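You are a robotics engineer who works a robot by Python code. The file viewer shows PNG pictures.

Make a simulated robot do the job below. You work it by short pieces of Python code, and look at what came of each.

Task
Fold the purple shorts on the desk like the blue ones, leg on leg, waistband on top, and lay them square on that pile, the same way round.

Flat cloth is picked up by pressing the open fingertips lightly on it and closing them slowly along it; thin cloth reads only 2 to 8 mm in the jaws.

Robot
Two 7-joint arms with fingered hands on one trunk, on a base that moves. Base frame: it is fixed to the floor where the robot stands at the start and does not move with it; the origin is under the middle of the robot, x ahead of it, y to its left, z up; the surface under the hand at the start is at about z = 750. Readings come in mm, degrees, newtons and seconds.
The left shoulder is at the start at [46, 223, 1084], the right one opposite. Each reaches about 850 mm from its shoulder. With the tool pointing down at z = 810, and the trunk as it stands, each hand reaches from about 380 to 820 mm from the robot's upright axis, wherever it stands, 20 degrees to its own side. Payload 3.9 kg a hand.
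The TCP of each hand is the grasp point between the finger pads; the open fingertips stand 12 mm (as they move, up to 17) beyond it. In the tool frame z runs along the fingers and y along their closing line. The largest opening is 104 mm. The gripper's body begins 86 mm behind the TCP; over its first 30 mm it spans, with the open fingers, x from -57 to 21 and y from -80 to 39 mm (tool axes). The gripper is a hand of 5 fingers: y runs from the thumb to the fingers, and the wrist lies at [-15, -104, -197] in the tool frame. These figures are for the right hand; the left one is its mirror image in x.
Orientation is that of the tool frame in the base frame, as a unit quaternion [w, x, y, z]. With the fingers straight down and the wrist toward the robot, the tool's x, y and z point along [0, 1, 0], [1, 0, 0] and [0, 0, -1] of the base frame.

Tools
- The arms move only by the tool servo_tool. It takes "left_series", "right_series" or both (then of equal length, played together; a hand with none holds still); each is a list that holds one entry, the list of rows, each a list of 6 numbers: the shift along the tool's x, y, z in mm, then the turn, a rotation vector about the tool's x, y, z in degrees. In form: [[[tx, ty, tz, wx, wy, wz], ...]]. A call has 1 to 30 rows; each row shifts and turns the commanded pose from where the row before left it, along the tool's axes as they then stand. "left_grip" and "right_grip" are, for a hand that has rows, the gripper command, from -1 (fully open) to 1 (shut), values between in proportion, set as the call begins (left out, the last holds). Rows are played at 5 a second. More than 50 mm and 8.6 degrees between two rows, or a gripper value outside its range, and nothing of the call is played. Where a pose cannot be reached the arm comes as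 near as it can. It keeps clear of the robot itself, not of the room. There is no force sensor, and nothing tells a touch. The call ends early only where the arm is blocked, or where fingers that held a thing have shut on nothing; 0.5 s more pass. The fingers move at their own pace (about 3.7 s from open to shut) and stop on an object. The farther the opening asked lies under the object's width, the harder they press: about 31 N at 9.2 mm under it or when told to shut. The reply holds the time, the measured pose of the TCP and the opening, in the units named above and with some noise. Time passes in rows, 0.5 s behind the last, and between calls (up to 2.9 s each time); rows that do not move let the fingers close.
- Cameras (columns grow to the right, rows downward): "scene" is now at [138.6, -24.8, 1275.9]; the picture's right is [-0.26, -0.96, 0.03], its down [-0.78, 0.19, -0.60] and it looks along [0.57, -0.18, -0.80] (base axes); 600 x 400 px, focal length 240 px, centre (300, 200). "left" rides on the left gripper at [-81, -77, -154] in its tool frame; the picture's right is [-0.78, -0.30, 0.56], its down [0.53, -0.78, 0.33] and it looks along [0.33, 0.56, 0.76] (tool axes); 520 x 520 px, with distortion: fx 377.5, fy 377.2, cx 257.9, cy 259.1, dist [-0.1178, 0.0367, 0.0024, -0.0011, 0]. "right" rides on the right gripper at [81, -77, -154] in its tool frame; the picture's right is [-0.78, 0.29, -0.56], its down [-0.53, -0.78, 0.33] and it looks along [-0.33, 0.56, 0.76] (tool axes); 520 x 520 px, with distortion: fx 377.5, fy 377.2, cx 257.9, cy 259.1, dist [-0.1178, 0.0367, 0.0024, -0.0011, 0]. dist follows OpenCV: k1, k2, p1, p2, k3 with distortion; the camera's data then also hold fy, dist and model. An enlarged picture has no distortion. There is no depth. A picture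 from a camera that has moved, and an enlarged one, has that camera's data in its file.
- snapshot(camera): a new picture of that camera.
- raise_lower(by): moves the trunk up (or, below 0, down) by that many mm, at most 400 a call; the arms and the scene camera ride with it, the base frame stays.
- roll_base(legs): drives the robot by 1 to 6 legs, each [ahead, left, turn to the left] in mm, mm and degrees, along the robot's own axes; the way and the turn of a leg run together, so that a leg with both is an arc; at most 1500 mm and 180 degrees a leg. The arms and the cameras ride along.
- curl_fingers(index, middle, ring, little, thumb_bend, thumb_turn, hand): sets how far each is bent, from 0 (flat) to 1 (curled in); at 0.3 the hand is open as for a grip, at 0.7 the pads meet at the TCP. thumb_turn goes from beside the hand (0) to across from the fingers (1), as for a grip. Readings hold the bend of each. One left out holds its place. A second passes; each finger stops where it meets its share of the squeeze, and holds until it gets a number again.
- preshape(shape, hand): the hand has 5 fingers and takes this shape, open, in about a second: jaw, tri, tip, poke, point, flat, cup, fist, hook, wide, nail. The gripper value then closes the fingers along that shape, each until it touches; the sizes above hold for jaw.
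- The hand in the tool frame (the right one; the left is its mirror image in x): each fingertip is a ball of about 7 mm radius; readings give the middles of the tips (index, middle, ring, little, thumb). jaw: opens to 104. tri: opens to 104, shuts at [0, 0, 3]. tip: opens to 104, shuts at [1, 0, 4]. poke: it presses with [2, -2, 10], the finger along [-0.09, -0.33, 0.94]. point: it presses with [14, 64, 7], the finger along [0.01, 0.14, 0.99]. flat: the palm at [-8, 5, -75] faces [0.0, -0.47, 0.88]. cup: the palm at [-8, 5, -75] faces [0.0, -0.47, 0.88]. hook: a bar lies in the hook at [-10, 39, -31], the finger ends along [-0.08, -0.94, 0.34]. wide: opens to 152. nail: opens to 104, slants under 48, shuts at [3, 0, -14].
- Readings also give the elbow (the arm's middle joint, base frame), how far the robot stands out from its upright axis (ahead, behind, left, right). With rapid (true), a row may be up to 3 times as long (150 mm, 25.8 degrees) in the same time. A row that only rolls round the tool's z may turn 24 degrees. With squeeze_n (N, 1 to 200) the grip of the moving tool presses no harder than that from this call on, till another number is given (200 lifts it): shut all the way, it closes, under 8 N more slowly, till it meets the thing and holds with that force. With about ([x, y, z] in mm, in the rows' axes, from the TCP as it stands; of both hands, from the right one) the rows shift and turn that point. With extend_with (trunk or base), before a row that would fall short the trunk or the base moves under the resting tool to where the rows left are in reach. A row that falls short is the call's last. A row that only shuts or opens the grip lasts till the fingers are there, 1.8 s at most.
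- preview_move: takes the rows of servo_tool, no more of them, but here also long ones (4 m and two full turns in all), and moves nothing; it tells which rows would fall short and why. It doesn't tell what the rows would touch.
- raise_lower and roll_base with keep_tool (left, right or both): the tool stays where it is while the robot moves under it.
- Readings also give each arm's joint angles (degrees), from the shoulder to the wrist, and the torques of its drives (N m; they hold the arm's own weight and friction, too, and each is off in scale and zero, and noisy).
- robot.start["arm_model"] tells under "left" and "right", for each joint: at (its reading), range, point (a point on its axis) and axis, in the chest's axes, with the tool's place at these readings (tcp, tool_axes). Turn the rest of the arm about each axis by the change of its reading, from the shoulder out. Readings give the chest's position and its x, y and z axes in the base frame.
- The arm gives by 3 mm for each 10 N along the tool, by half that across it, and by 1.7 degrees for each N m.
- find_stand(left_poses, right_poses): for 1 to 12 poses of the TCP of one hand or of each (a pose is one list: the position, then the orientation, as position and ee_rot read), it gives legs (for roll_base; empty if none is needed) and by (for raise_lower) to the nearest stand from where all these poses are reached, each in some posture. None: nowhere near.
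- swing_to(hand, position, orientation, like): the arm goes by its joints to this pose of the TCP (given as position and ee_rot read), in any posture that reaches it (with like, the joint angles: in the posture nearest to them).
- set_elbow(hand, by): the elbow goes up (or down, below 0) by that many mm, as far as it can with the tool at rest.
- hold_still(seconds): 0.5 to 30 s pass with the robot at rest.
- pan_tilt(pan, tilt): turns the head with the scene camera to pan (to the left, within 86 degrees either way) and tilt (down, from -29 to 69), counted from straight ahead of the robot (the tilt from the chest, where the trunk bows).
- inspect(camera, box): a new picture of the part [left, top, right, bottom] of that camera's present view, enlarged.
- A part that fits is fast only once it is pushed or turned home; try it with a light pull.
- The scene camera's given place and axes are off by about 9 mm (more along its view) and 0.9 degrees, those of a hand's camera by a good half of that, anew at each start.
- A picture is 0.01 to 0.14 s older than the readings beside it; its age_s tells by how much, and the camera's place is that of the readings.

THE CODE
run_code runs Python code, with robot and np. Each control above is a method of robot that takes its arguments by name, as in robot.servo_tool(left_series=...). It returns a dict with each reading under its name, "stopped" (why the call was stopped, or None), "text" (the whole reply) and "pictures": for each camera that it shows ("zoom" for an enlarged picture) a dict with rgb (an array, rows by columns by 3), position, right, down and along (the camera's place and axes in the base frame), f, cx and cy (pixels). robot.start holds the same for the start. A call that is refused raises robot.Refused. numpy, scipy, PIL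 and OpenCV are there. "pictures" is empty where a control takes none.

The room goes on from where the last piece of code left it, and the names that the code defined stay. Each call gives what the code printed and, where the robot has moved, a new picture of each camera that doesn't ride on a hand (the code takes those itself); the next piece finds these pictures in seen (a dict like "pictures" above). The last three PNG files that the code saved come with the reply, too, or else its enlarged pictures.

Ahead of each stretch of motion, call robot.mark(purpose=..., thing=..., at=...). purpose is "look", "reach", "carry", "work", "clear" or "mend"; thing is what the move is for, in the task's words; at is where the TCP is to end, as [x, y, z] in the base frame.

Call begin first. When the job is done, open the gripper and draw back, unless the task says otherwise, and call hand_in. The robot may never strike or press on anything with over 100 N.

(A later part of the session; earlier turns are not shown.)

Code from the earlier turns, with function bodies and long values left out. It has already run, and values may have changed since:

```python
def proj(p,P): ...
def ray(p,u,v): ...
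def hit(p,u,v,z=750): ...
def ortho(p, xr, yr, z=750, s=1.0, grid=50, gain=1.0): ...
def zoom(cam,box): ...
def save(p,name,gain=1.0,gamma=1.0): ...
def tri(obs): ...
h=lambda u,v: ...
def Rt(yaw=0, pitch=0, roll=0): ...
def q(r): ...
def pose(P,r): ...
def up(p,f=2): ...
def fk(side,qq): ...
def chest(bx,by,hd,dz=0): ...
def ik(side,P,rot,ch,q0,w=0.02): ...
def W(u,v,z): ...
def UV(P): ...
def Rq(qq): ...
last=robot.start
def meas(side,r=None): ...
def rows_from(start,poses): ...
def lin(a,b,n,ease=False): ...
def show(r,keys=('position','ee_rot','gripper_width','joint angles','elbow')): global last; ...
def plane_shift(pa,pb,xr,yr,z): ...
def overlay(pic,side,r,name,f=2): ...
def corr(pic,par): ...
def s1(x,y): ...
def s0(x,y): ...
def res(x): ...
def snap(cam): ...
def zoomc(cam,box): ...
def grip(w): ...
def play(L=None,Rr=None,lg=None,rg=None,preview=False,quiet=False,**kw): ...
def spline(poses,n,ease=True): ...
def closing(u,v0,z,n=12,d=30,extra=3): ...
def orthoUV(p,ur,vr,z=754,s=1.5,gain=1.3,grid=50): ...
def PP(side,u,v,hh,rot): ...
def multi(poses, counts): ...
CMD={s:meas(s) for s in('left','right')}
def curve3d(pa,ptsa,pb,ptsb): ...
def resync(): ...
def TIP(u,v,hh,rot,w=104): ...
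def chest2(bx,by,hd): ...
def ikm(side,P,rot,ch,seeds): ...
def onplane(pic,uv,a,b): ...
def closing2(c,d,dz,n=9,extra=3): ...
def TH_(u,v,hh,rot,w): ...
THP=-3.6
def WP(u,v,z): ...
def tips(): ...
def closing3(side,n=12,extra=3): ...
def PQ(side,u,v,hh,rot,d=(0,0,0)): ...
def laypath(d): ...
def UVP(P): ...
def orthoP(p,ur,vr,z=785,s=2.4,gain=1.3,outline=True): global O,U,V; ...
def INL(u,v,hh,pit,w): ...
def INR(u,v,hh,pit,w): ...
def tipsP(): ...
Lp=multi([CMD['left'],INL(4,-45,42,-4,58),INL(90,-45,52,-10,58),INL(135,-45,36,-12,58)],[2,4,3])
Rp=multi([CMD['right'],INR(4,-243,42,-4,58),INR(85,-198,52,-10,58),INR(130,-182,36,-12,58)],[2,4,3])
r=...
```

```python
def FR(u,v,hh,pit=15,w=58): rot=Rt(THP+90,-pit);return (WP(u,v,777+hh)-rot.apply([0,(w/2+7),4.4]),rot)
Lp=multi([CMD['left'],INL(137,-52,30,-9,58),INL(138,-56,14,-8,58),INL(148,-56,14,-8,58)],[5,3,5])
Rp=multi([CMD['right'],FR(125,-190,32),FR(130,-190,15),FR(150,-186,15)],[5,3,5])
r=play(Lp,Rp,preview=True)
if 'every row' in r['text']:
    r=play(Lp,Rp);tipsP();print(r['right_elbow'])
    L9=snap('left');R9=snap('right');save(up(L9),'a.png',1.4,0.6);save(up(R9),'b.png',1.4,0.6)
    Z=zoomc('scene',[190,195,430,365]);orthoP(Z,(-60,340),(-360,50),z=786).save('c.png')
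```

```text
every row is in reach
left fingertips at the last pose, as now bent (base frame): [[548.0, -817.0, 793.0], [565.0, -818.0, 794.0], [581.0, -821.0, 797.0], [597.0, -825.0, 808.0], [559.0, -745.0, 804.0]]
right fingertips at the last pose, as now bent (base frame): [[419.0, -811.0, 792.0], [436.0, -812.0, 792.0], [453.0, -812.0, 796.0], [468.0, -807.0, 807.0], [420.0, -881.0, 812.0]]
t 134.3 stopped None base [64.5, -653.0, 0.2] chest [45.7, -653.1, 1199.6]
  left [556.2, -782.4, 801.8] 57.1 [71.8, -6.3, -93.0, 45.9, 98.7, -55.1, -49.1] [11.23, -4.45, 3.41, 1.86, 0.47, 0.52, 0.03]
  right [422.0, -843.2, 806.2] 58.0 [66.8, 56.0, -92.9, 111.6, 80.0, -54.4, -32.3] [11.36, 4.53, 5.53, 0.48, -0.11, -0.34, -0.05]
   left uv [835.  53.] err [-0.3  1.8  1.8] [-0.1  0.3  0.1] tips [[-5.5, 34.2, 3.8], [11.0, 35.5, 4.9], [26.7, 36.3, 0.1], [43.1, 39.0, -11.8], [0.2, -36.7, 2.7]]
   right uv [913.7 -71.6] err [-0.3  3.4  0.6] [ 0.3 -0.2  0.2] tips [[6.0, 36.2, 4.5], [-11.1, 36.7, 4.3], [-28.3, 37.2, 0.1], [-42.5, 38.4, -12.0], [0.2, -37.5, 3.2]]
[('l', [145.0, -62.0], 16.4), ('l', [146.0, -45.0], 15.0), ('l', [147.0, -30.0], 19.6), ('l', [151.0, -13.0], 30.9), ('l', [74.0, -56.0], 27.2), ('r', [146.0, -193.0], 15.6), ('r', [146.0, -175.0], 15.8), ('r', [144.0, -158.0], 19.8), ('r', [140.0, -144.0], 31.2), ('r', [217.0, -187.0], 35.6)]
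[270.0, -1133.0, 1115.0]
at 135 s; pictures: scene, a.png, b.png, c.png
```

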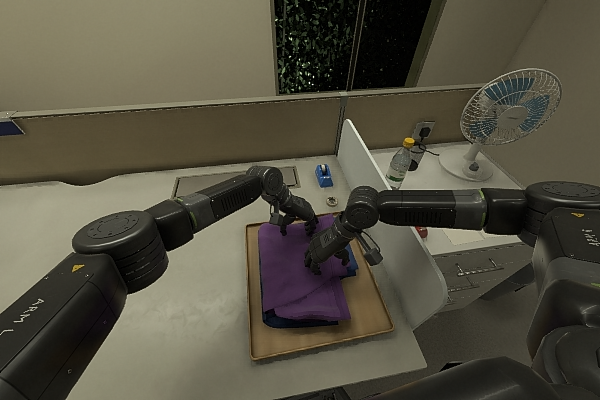

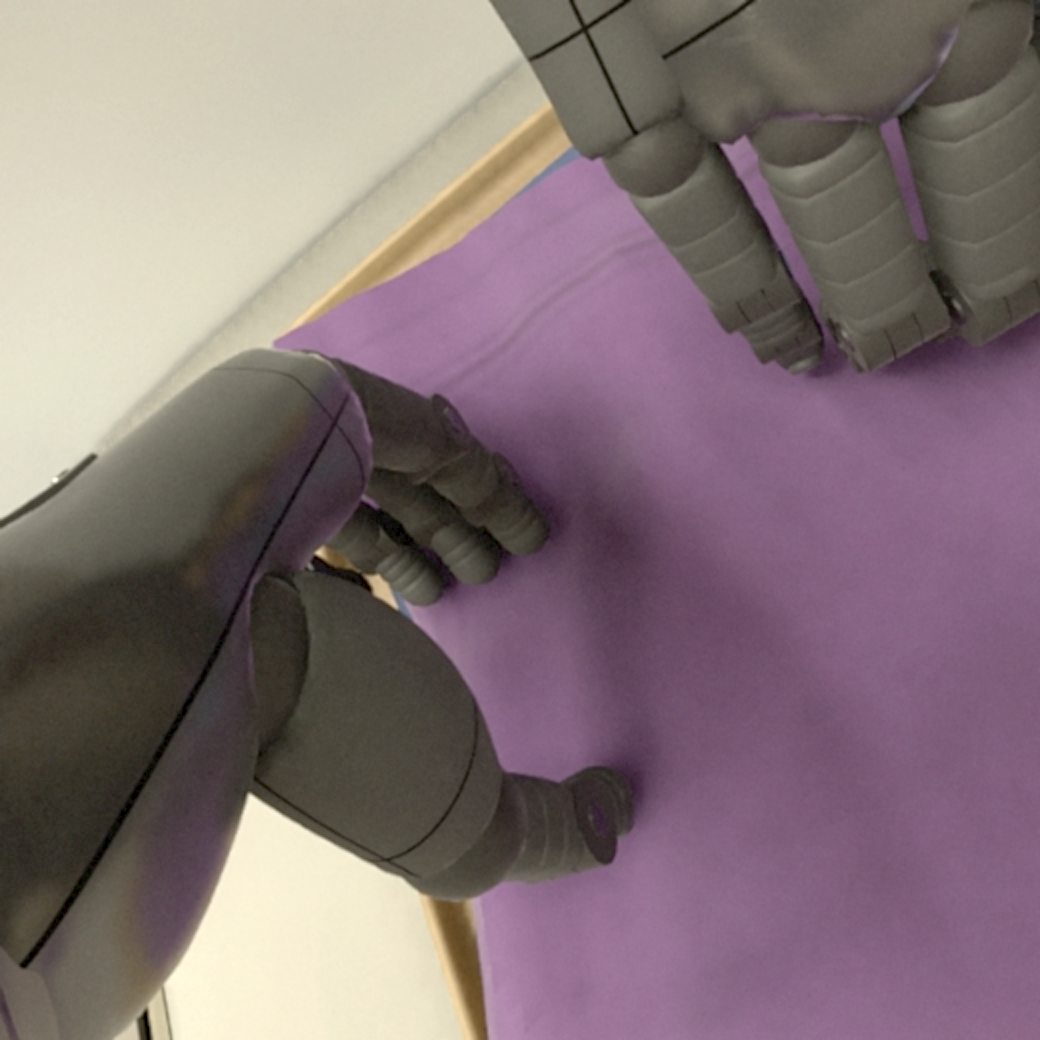

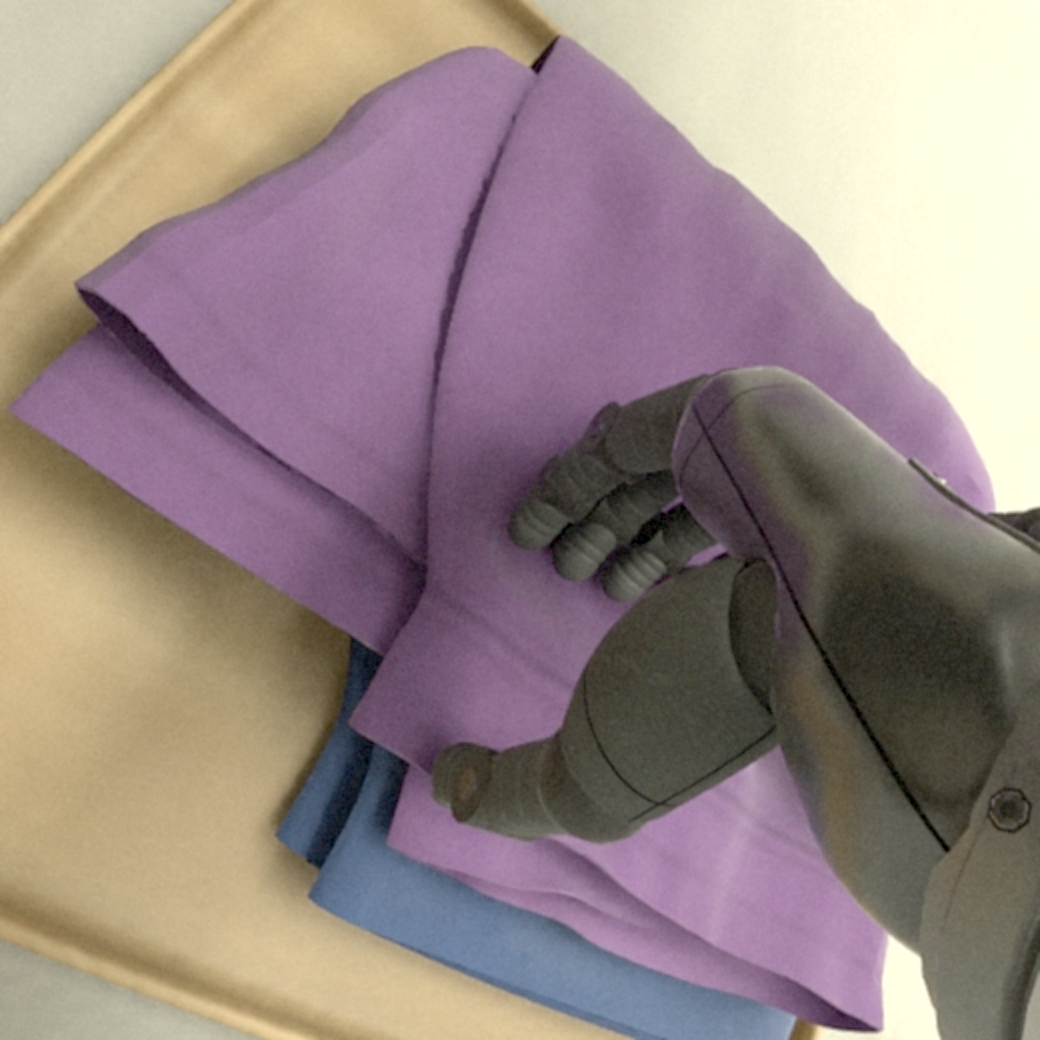

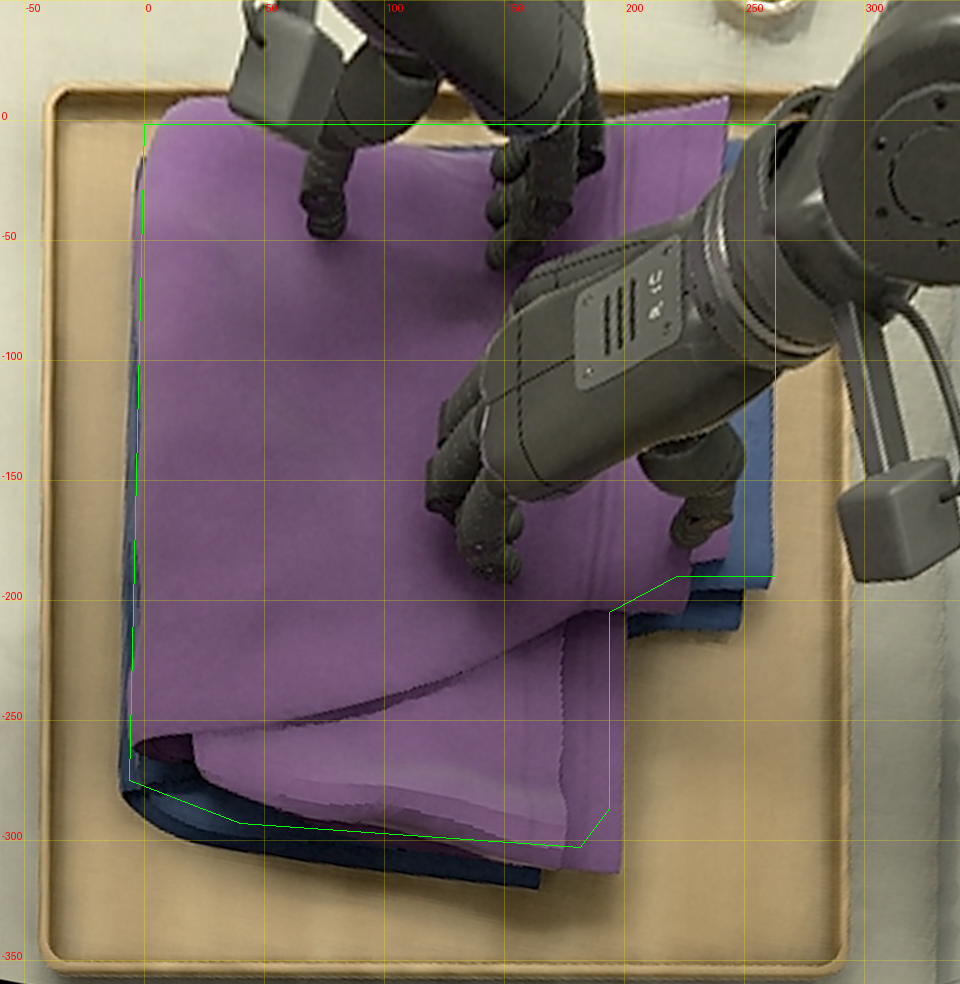

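```python
Lp=multi([CMD['left'],INL(155,-56,14.5,-8,58)],[6])
Rp=multi([CMD['right'],FR(167,-184,16)],[6])
r=play(Lp,Rp,preview=True)
if 'every row' in r['text']:
    r=play(Lp,Rp);tipsP();print(r['right_elbow'])
    L9=snap('left');R9=snap('right');save(up(R9),'b.png',1.4,0.6)
    Z=zoomc('scene',[190,195,430,365]);orthoP(Z,(-60,340),(-360,50),z=786).save('c.png')
```

```text
every row is in reach
left fingertips at the last pose, as now bent (base frame): [[548.0, -824.0, 793.0], [565.0, -825.0, 793.0], [581.0, -827.0, 797.0], [596.0, -832.0, 808.0], [558.0, -752.0, 804.0]]
right fingertips at the last pose, as now bent (base frame): [[419.0, -828.0, 793.0], [436.0, -830.0, 794.0], [453.0, -828.0, 797.0], [469.0, -824.0, 808.0], [421.0, -899.0, 813.0]]
t 137.0 stopped None base [64.5, -653.0, 0.2] chest [45.9, -653.3, 1199.6]
  left [555.6, -789.2, 802.2] 58.0 [71.7, -7.5, -92.9, 44.5, 98.6, -55.2, -49.2] [11.98, -3.48, 2.67, 2.0, 0.57, 0.56, 0.0]
  right [423.0, -860.8, 806.7] 59.1 [66.6, 58.4, -92.4, 111.2, 81.8, -54.3, -35.6] [10.7, 4.59, 5.34, 0.86, -0.18, -0.32, -0.03]
   left uv [841.9  53.3] err [-0.5  2.   1.7] [0.  0.2 0.1] tips [[-5.9, 35.4, 3.5], [11.3, 36.9, 4.0], [26.7, 36.3, 0.1], [43.1, 39.0, -11.8], [0.2, -36.7, 2.7]]
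   right uv [931.  -68.2] err [-0.3  2.9  0.1] [ 0.3 -0.2  0. ] tips [[6.0, 36.2, 4.5], [-11.1, 35.5, 3.9], [-28.3, 37.2, 0.1], [-42.5, 38.4, -12.0], [0.2, -37.5, 3.2]]
[('l', [153.0, -63.0], 16.8), ('l', [154.0, -45.0], 16.0), ('l', [154.0, -30.0], 19.9), ('l', [158.0, -13.0], 31.3), ('l', [81.0, -56.0], 27.6), ('r', [164.0, -190.0], 16.1), ('r', [164.0, -173.0], 17.0), ('r', [162.0, -156.0], 20.3), ('r', [158.0, -142.0], 31.7), ('r', [235.0, -185.0], 36.1)]
[260.0, -1141.0, 1120.0]
at 138 s; pictures: scene, b.png, c.png
```

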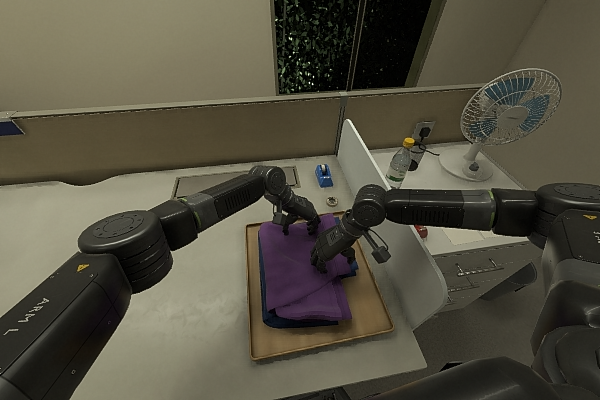

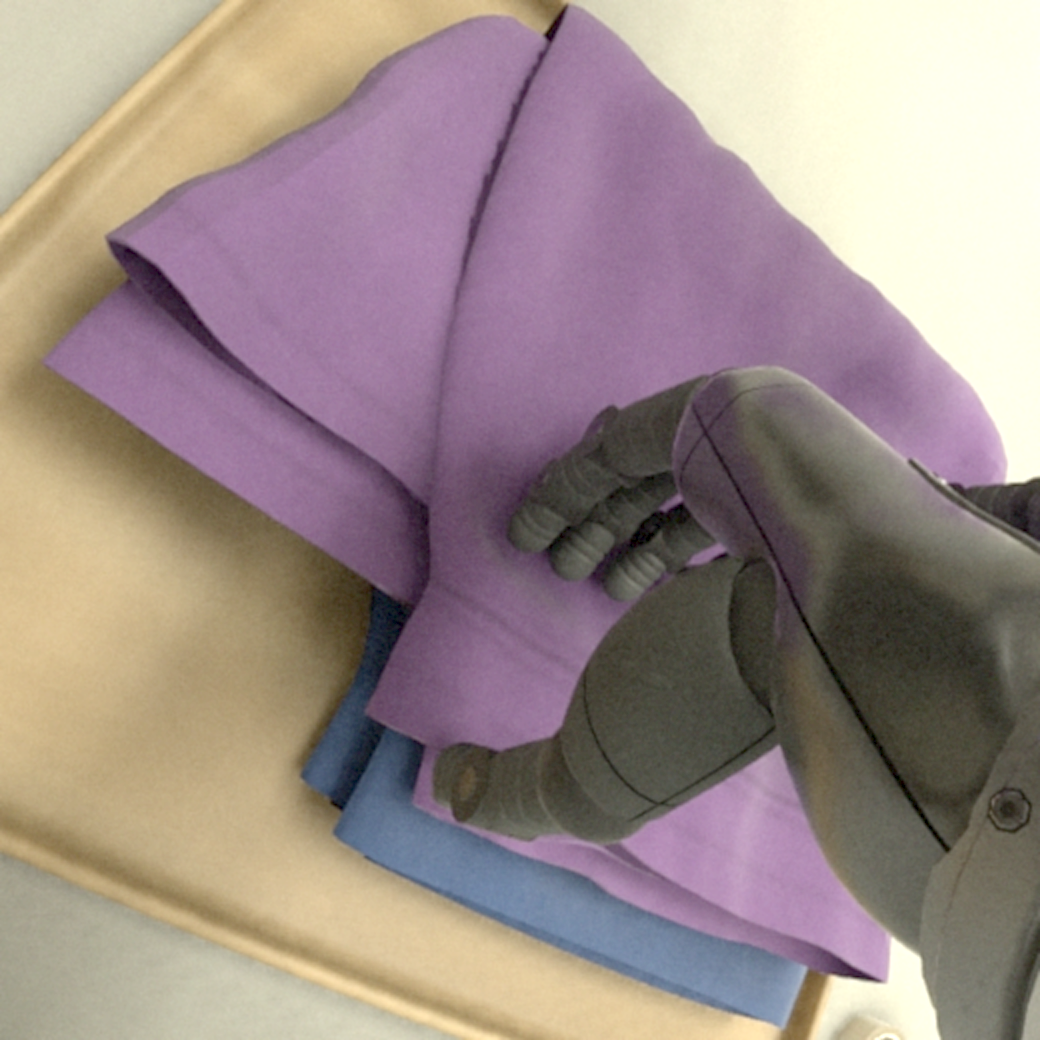

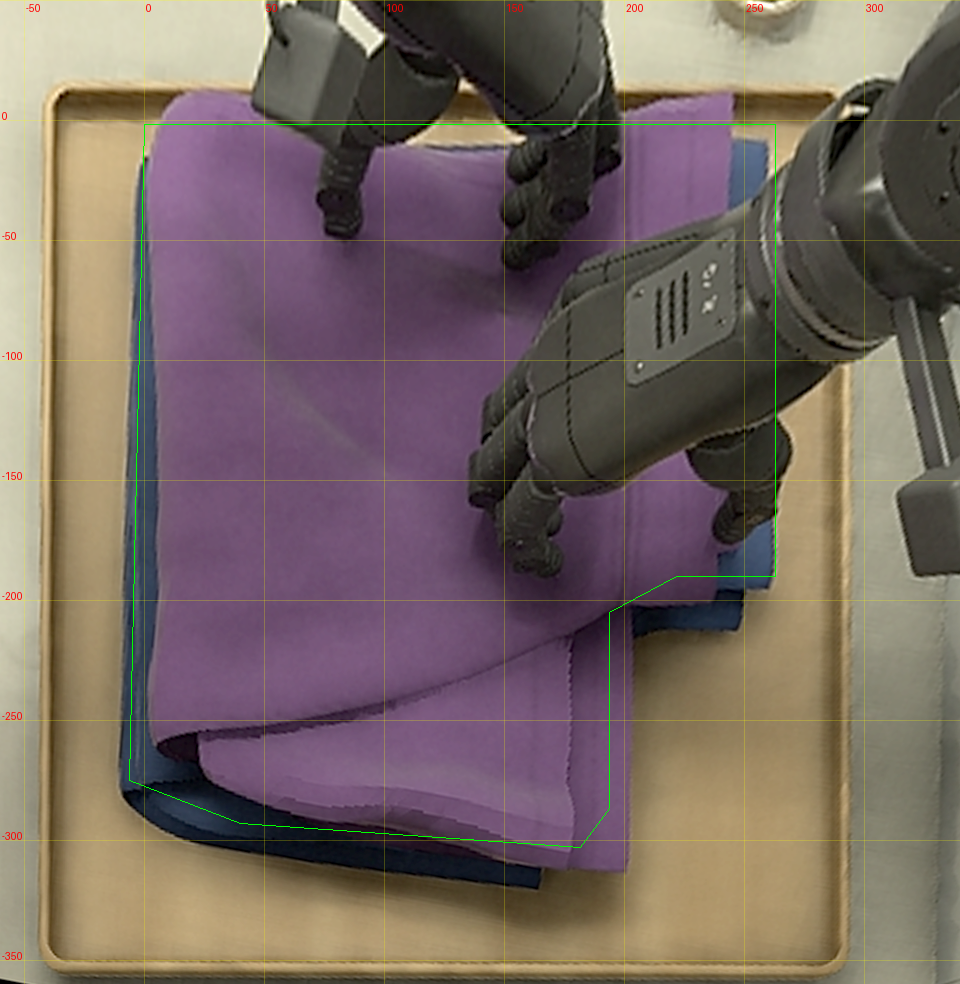

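```python
robot.mark(purpose='clear',thing='hands away from the pile',at=[470,-900,1060])
Lp=multi([CMD['left'],(CMD['left'][0]+[0,3,45],Rt(THP-90,-4)),(np.array([545,-650,905.]),Rt(THP-86,10)),(np.array([520,-490,915.]),Rt(THP-80,22))],[3,5,6])
Rp=multi([CMD['right'],(CMD['right'][0]+[0,0,45],Rt(THP+90,-15)),(np.array([445,-875,960.]),Rt(THP+86,-12)),(np.array([470,-900,1060.]),Rt(THP+80,-8))],[3,5,6])
r=play(Lp,Rp,preview=True)
if 'every row' in r['text']:
    r=play(Lp,Rp,lg=-1,rg=-1);print(r['right_elbow'])
    L9=snap('left');R9=snap('right');save(up(L9),'a.png',1.3,0.6)
    Z=zoomc('scene',[200,200,425,365]);save(up(Z),'b.png',1.3,0.6);orthoP(Z,(-60,340),(-360,50),z=790).save('c.png')
```

```text
every row is in reach
left fingertips at the last pose, as now bent (base frame): [[518.0, -523.0, 926.0], [535.0, -521.0, 926.0], [551.0, -519.0, 930.0], [566.0, -515.0, 942.0], [517.0, -455.0, 900.0]]
right fingertips at the last pose, as now bent (base frame): [[472.0, -864.0, 1051.0], [488.0, -867.0, 1051.0], [505.0, -871.0, 1055.0], [521.0, -870.0, 1066.0], [461.0, -935.0, 1062.0]]
t 141.2 stopped None base [64.5, -653.0, 0.2] chest [45.7, -652.1, 1199.7]
  left [520.5, -487.3, 916.2] 102.8 [58.7, 55.5, -68.7, 91.7, 127.1, -53.5, -72.7] [9.37, 5.76, 5.38, 2.6, 0.95, 0.58, 0.07]
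  right [469.4, -898.2, 1059.7] 103.0 [91.5, 66.4, -77.1, 109.2, 110.0, -77.6, -32.7] [11.3, -0.82, 7.04, -0.68, 0.24, 0.44, 0.02]
   left uv [547.7 -22.9] err [0.5 2.7 1.2] [ 0.1 -0.2 -0.2] tips [[-6.4, 57.2, 3.3], [10.8, 59.6, 3.5], [28.0, 59.0, -0.4], [43.7, 57.0, -18.5], [-0.2, -58.6, 2.4]]
   right uv [961.7 -17.1] err [-0.6  1.8 -0.3] [ 0.1 -0.   0.1] tips [[5.7, 58.2, 3.3], [-10.8, 58.8, 3.9], [-28.6, 58.7, 0.2], [-41.8, 53.7, -17.9], [0.2, -60.0, 1.8]]
[238.0, -1165.0, 1204.0]
at 141 s; pictures: scene, a.png, b.png, c.png
```

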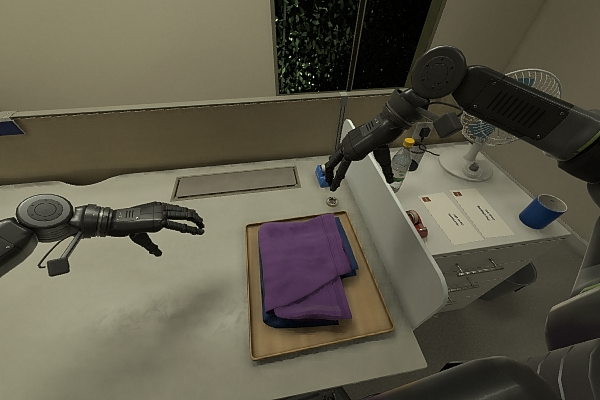

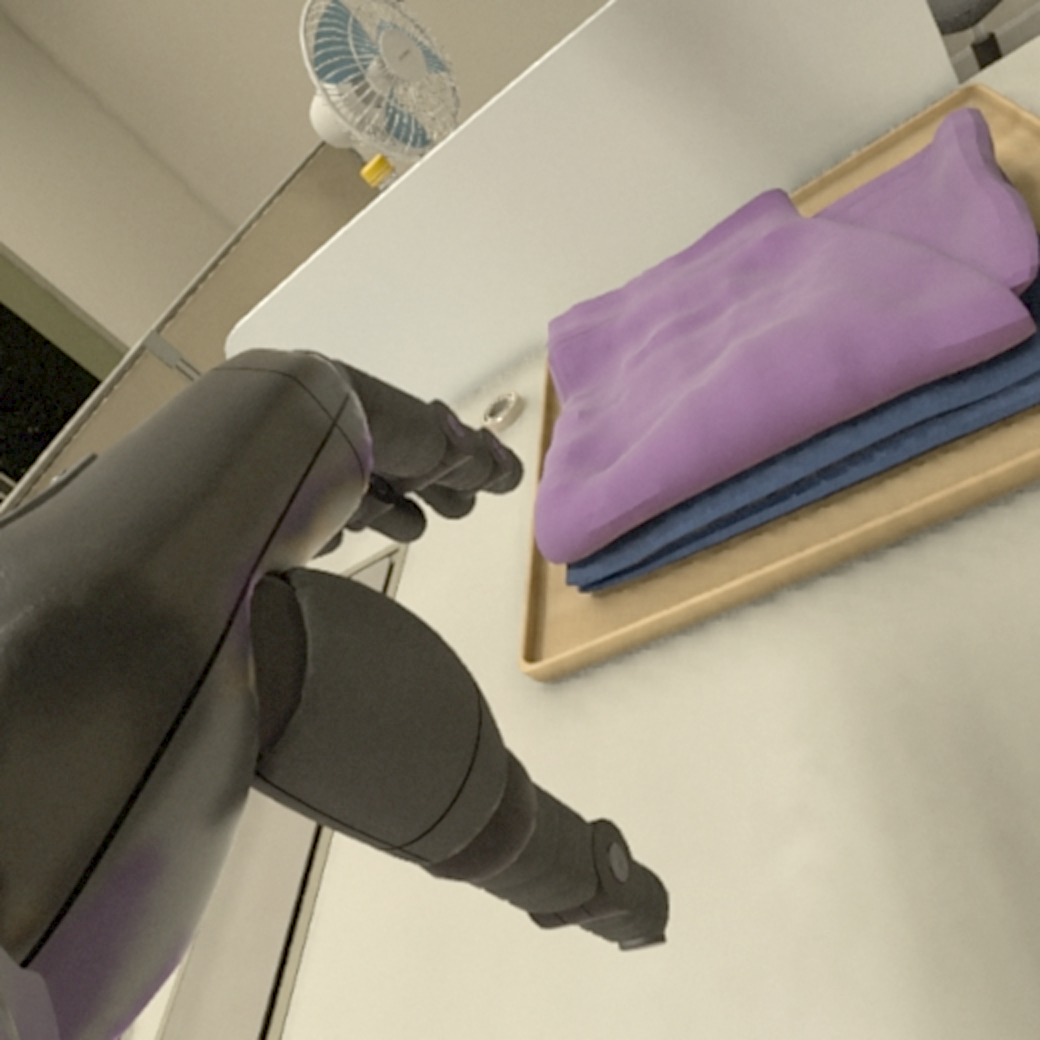

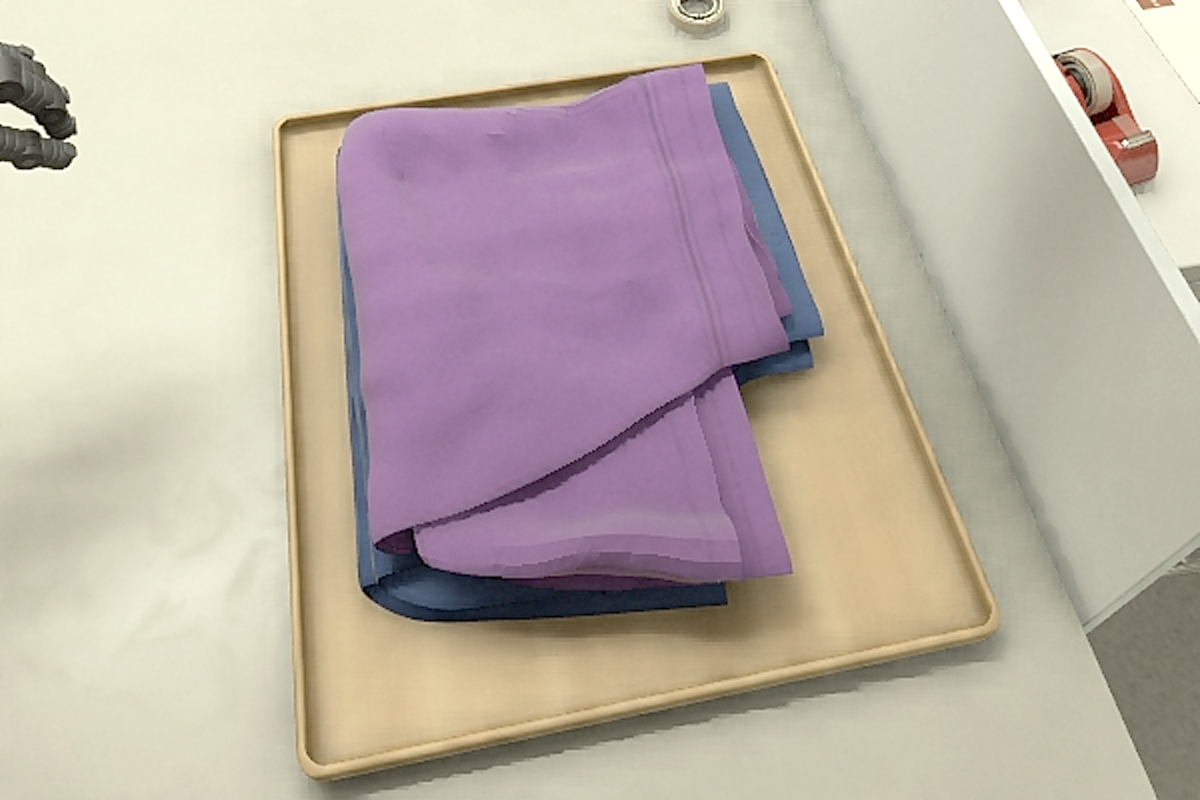

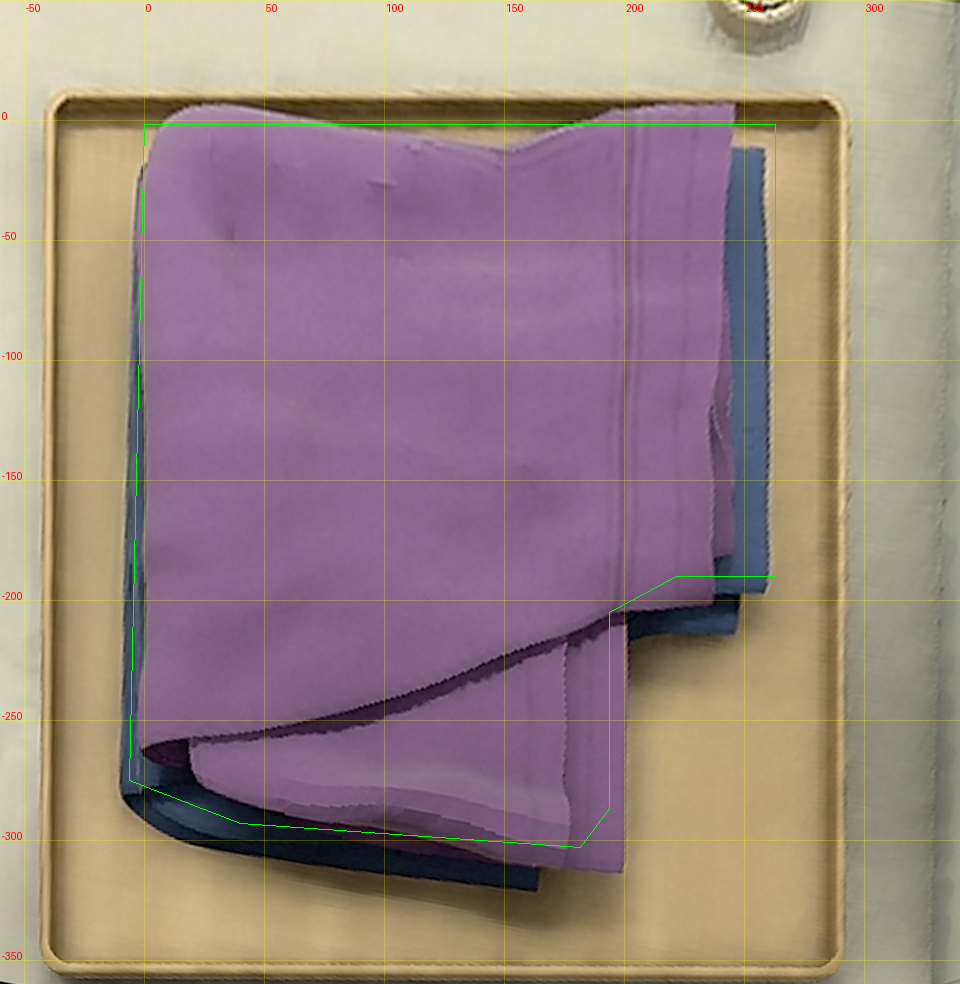

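```python
save(up(zoomc('scene',[250,285,355,345])),'a.png',1.5,0.55)
zl=zoomc('left',[250,30,520,300]);save(up(zl),'b.png',1.3,0.6)
save(up(R9),'c.png',1.3,0.6)
for n,a,b in(('farwaist',(701,65),(548,322)),('nearwaist',(788,346),(785,192)),('nearfold',(375,546),(1033,325)),('hemup',(741,575),(972,110))):
    X,e=tri([(Z,*h(*a)),(L9,*h(*b))]);print(n,UVP(X).round(),round(X[2]-777),e)
```

```text
farwaist [236. -17.] 40 [1.2, 1.2]
nearwaist [ 231. -208.] 27 [2.1, 2.1]
nearfold [  -1. -267.] 17 [2.0, 2.0]
hemup [ 169. -316.] 35 [0.4, 0.4]
at 141 s; pictures: a.png, b.png, c.png
```

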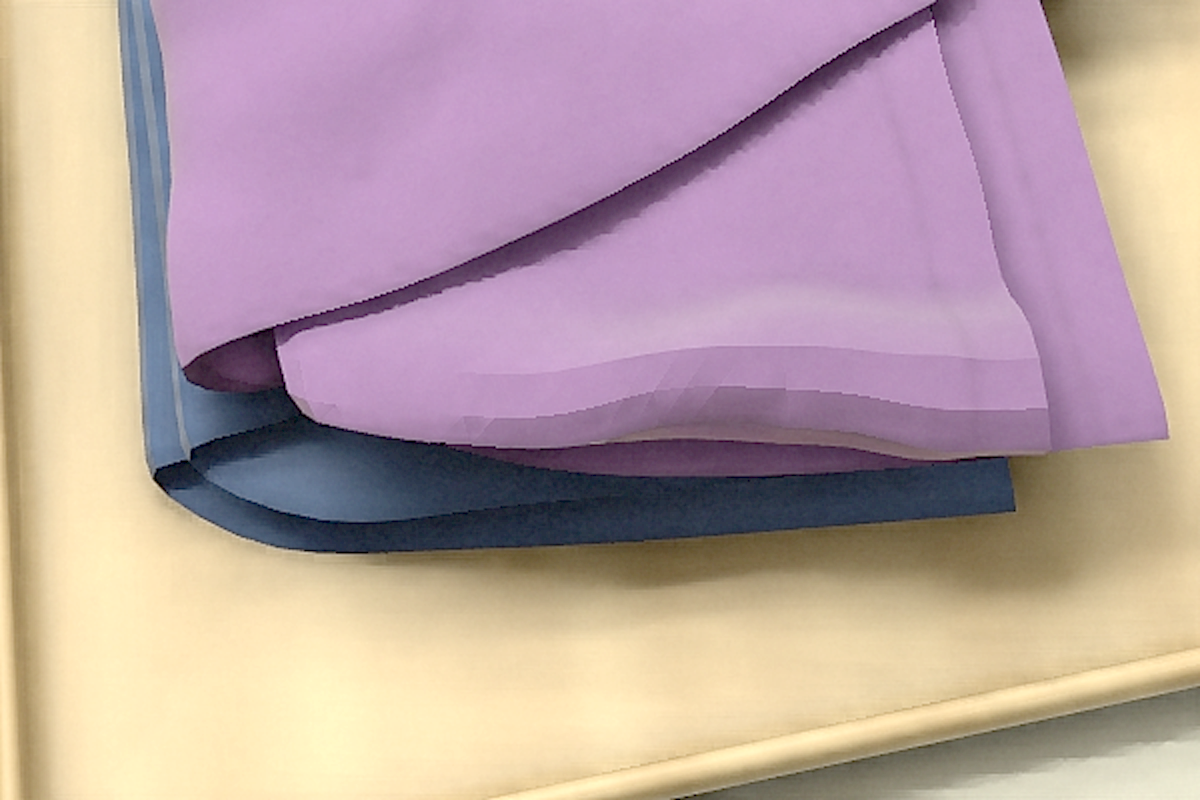

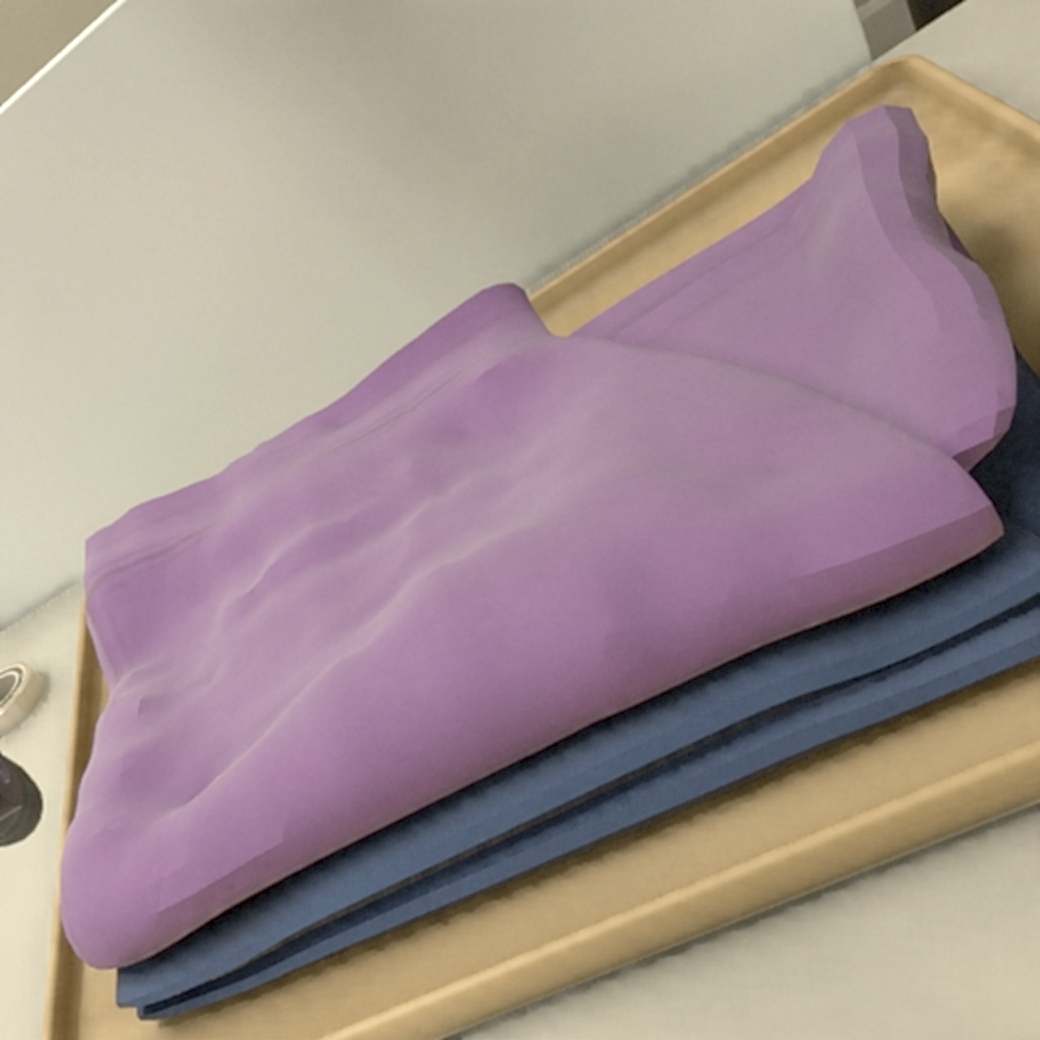

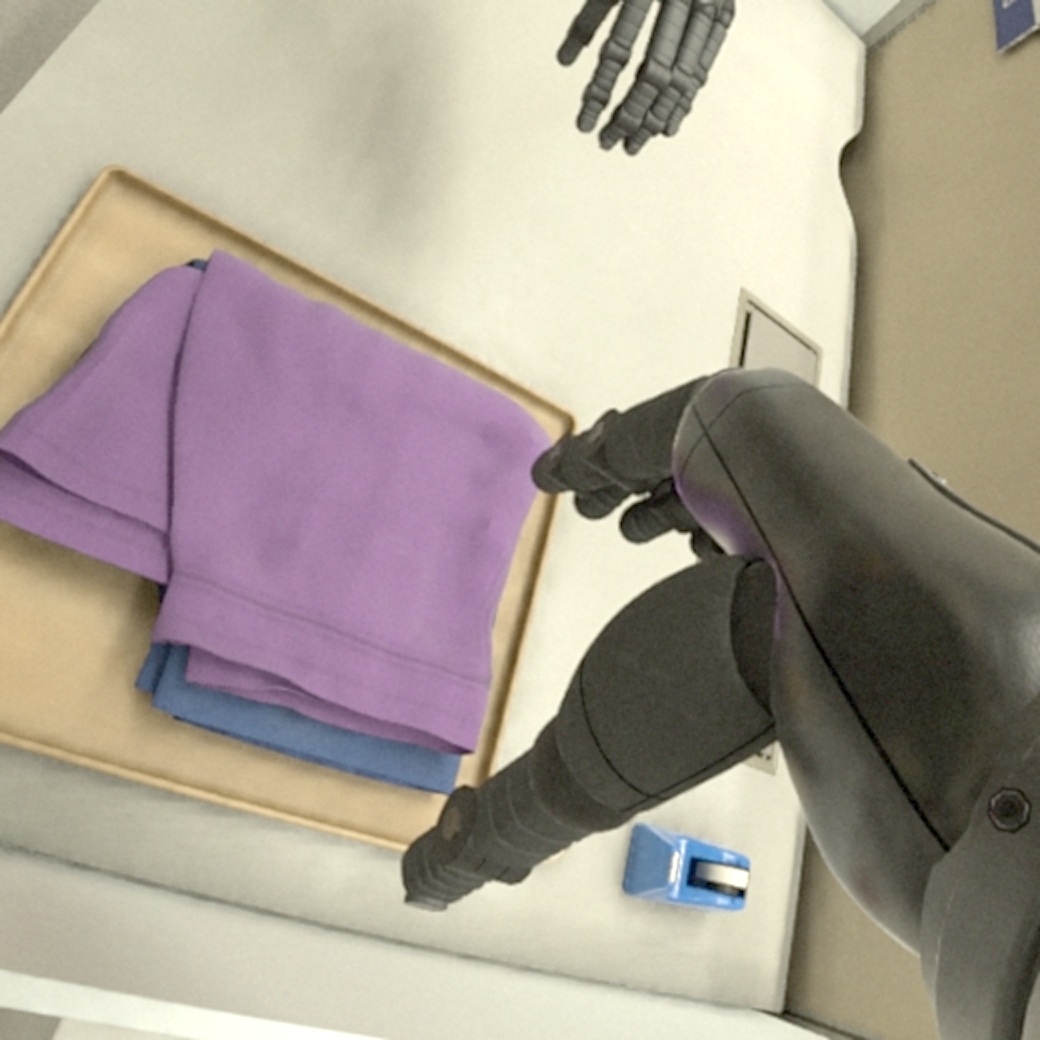

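Request:
hand_in()

```text
Handed in.
```

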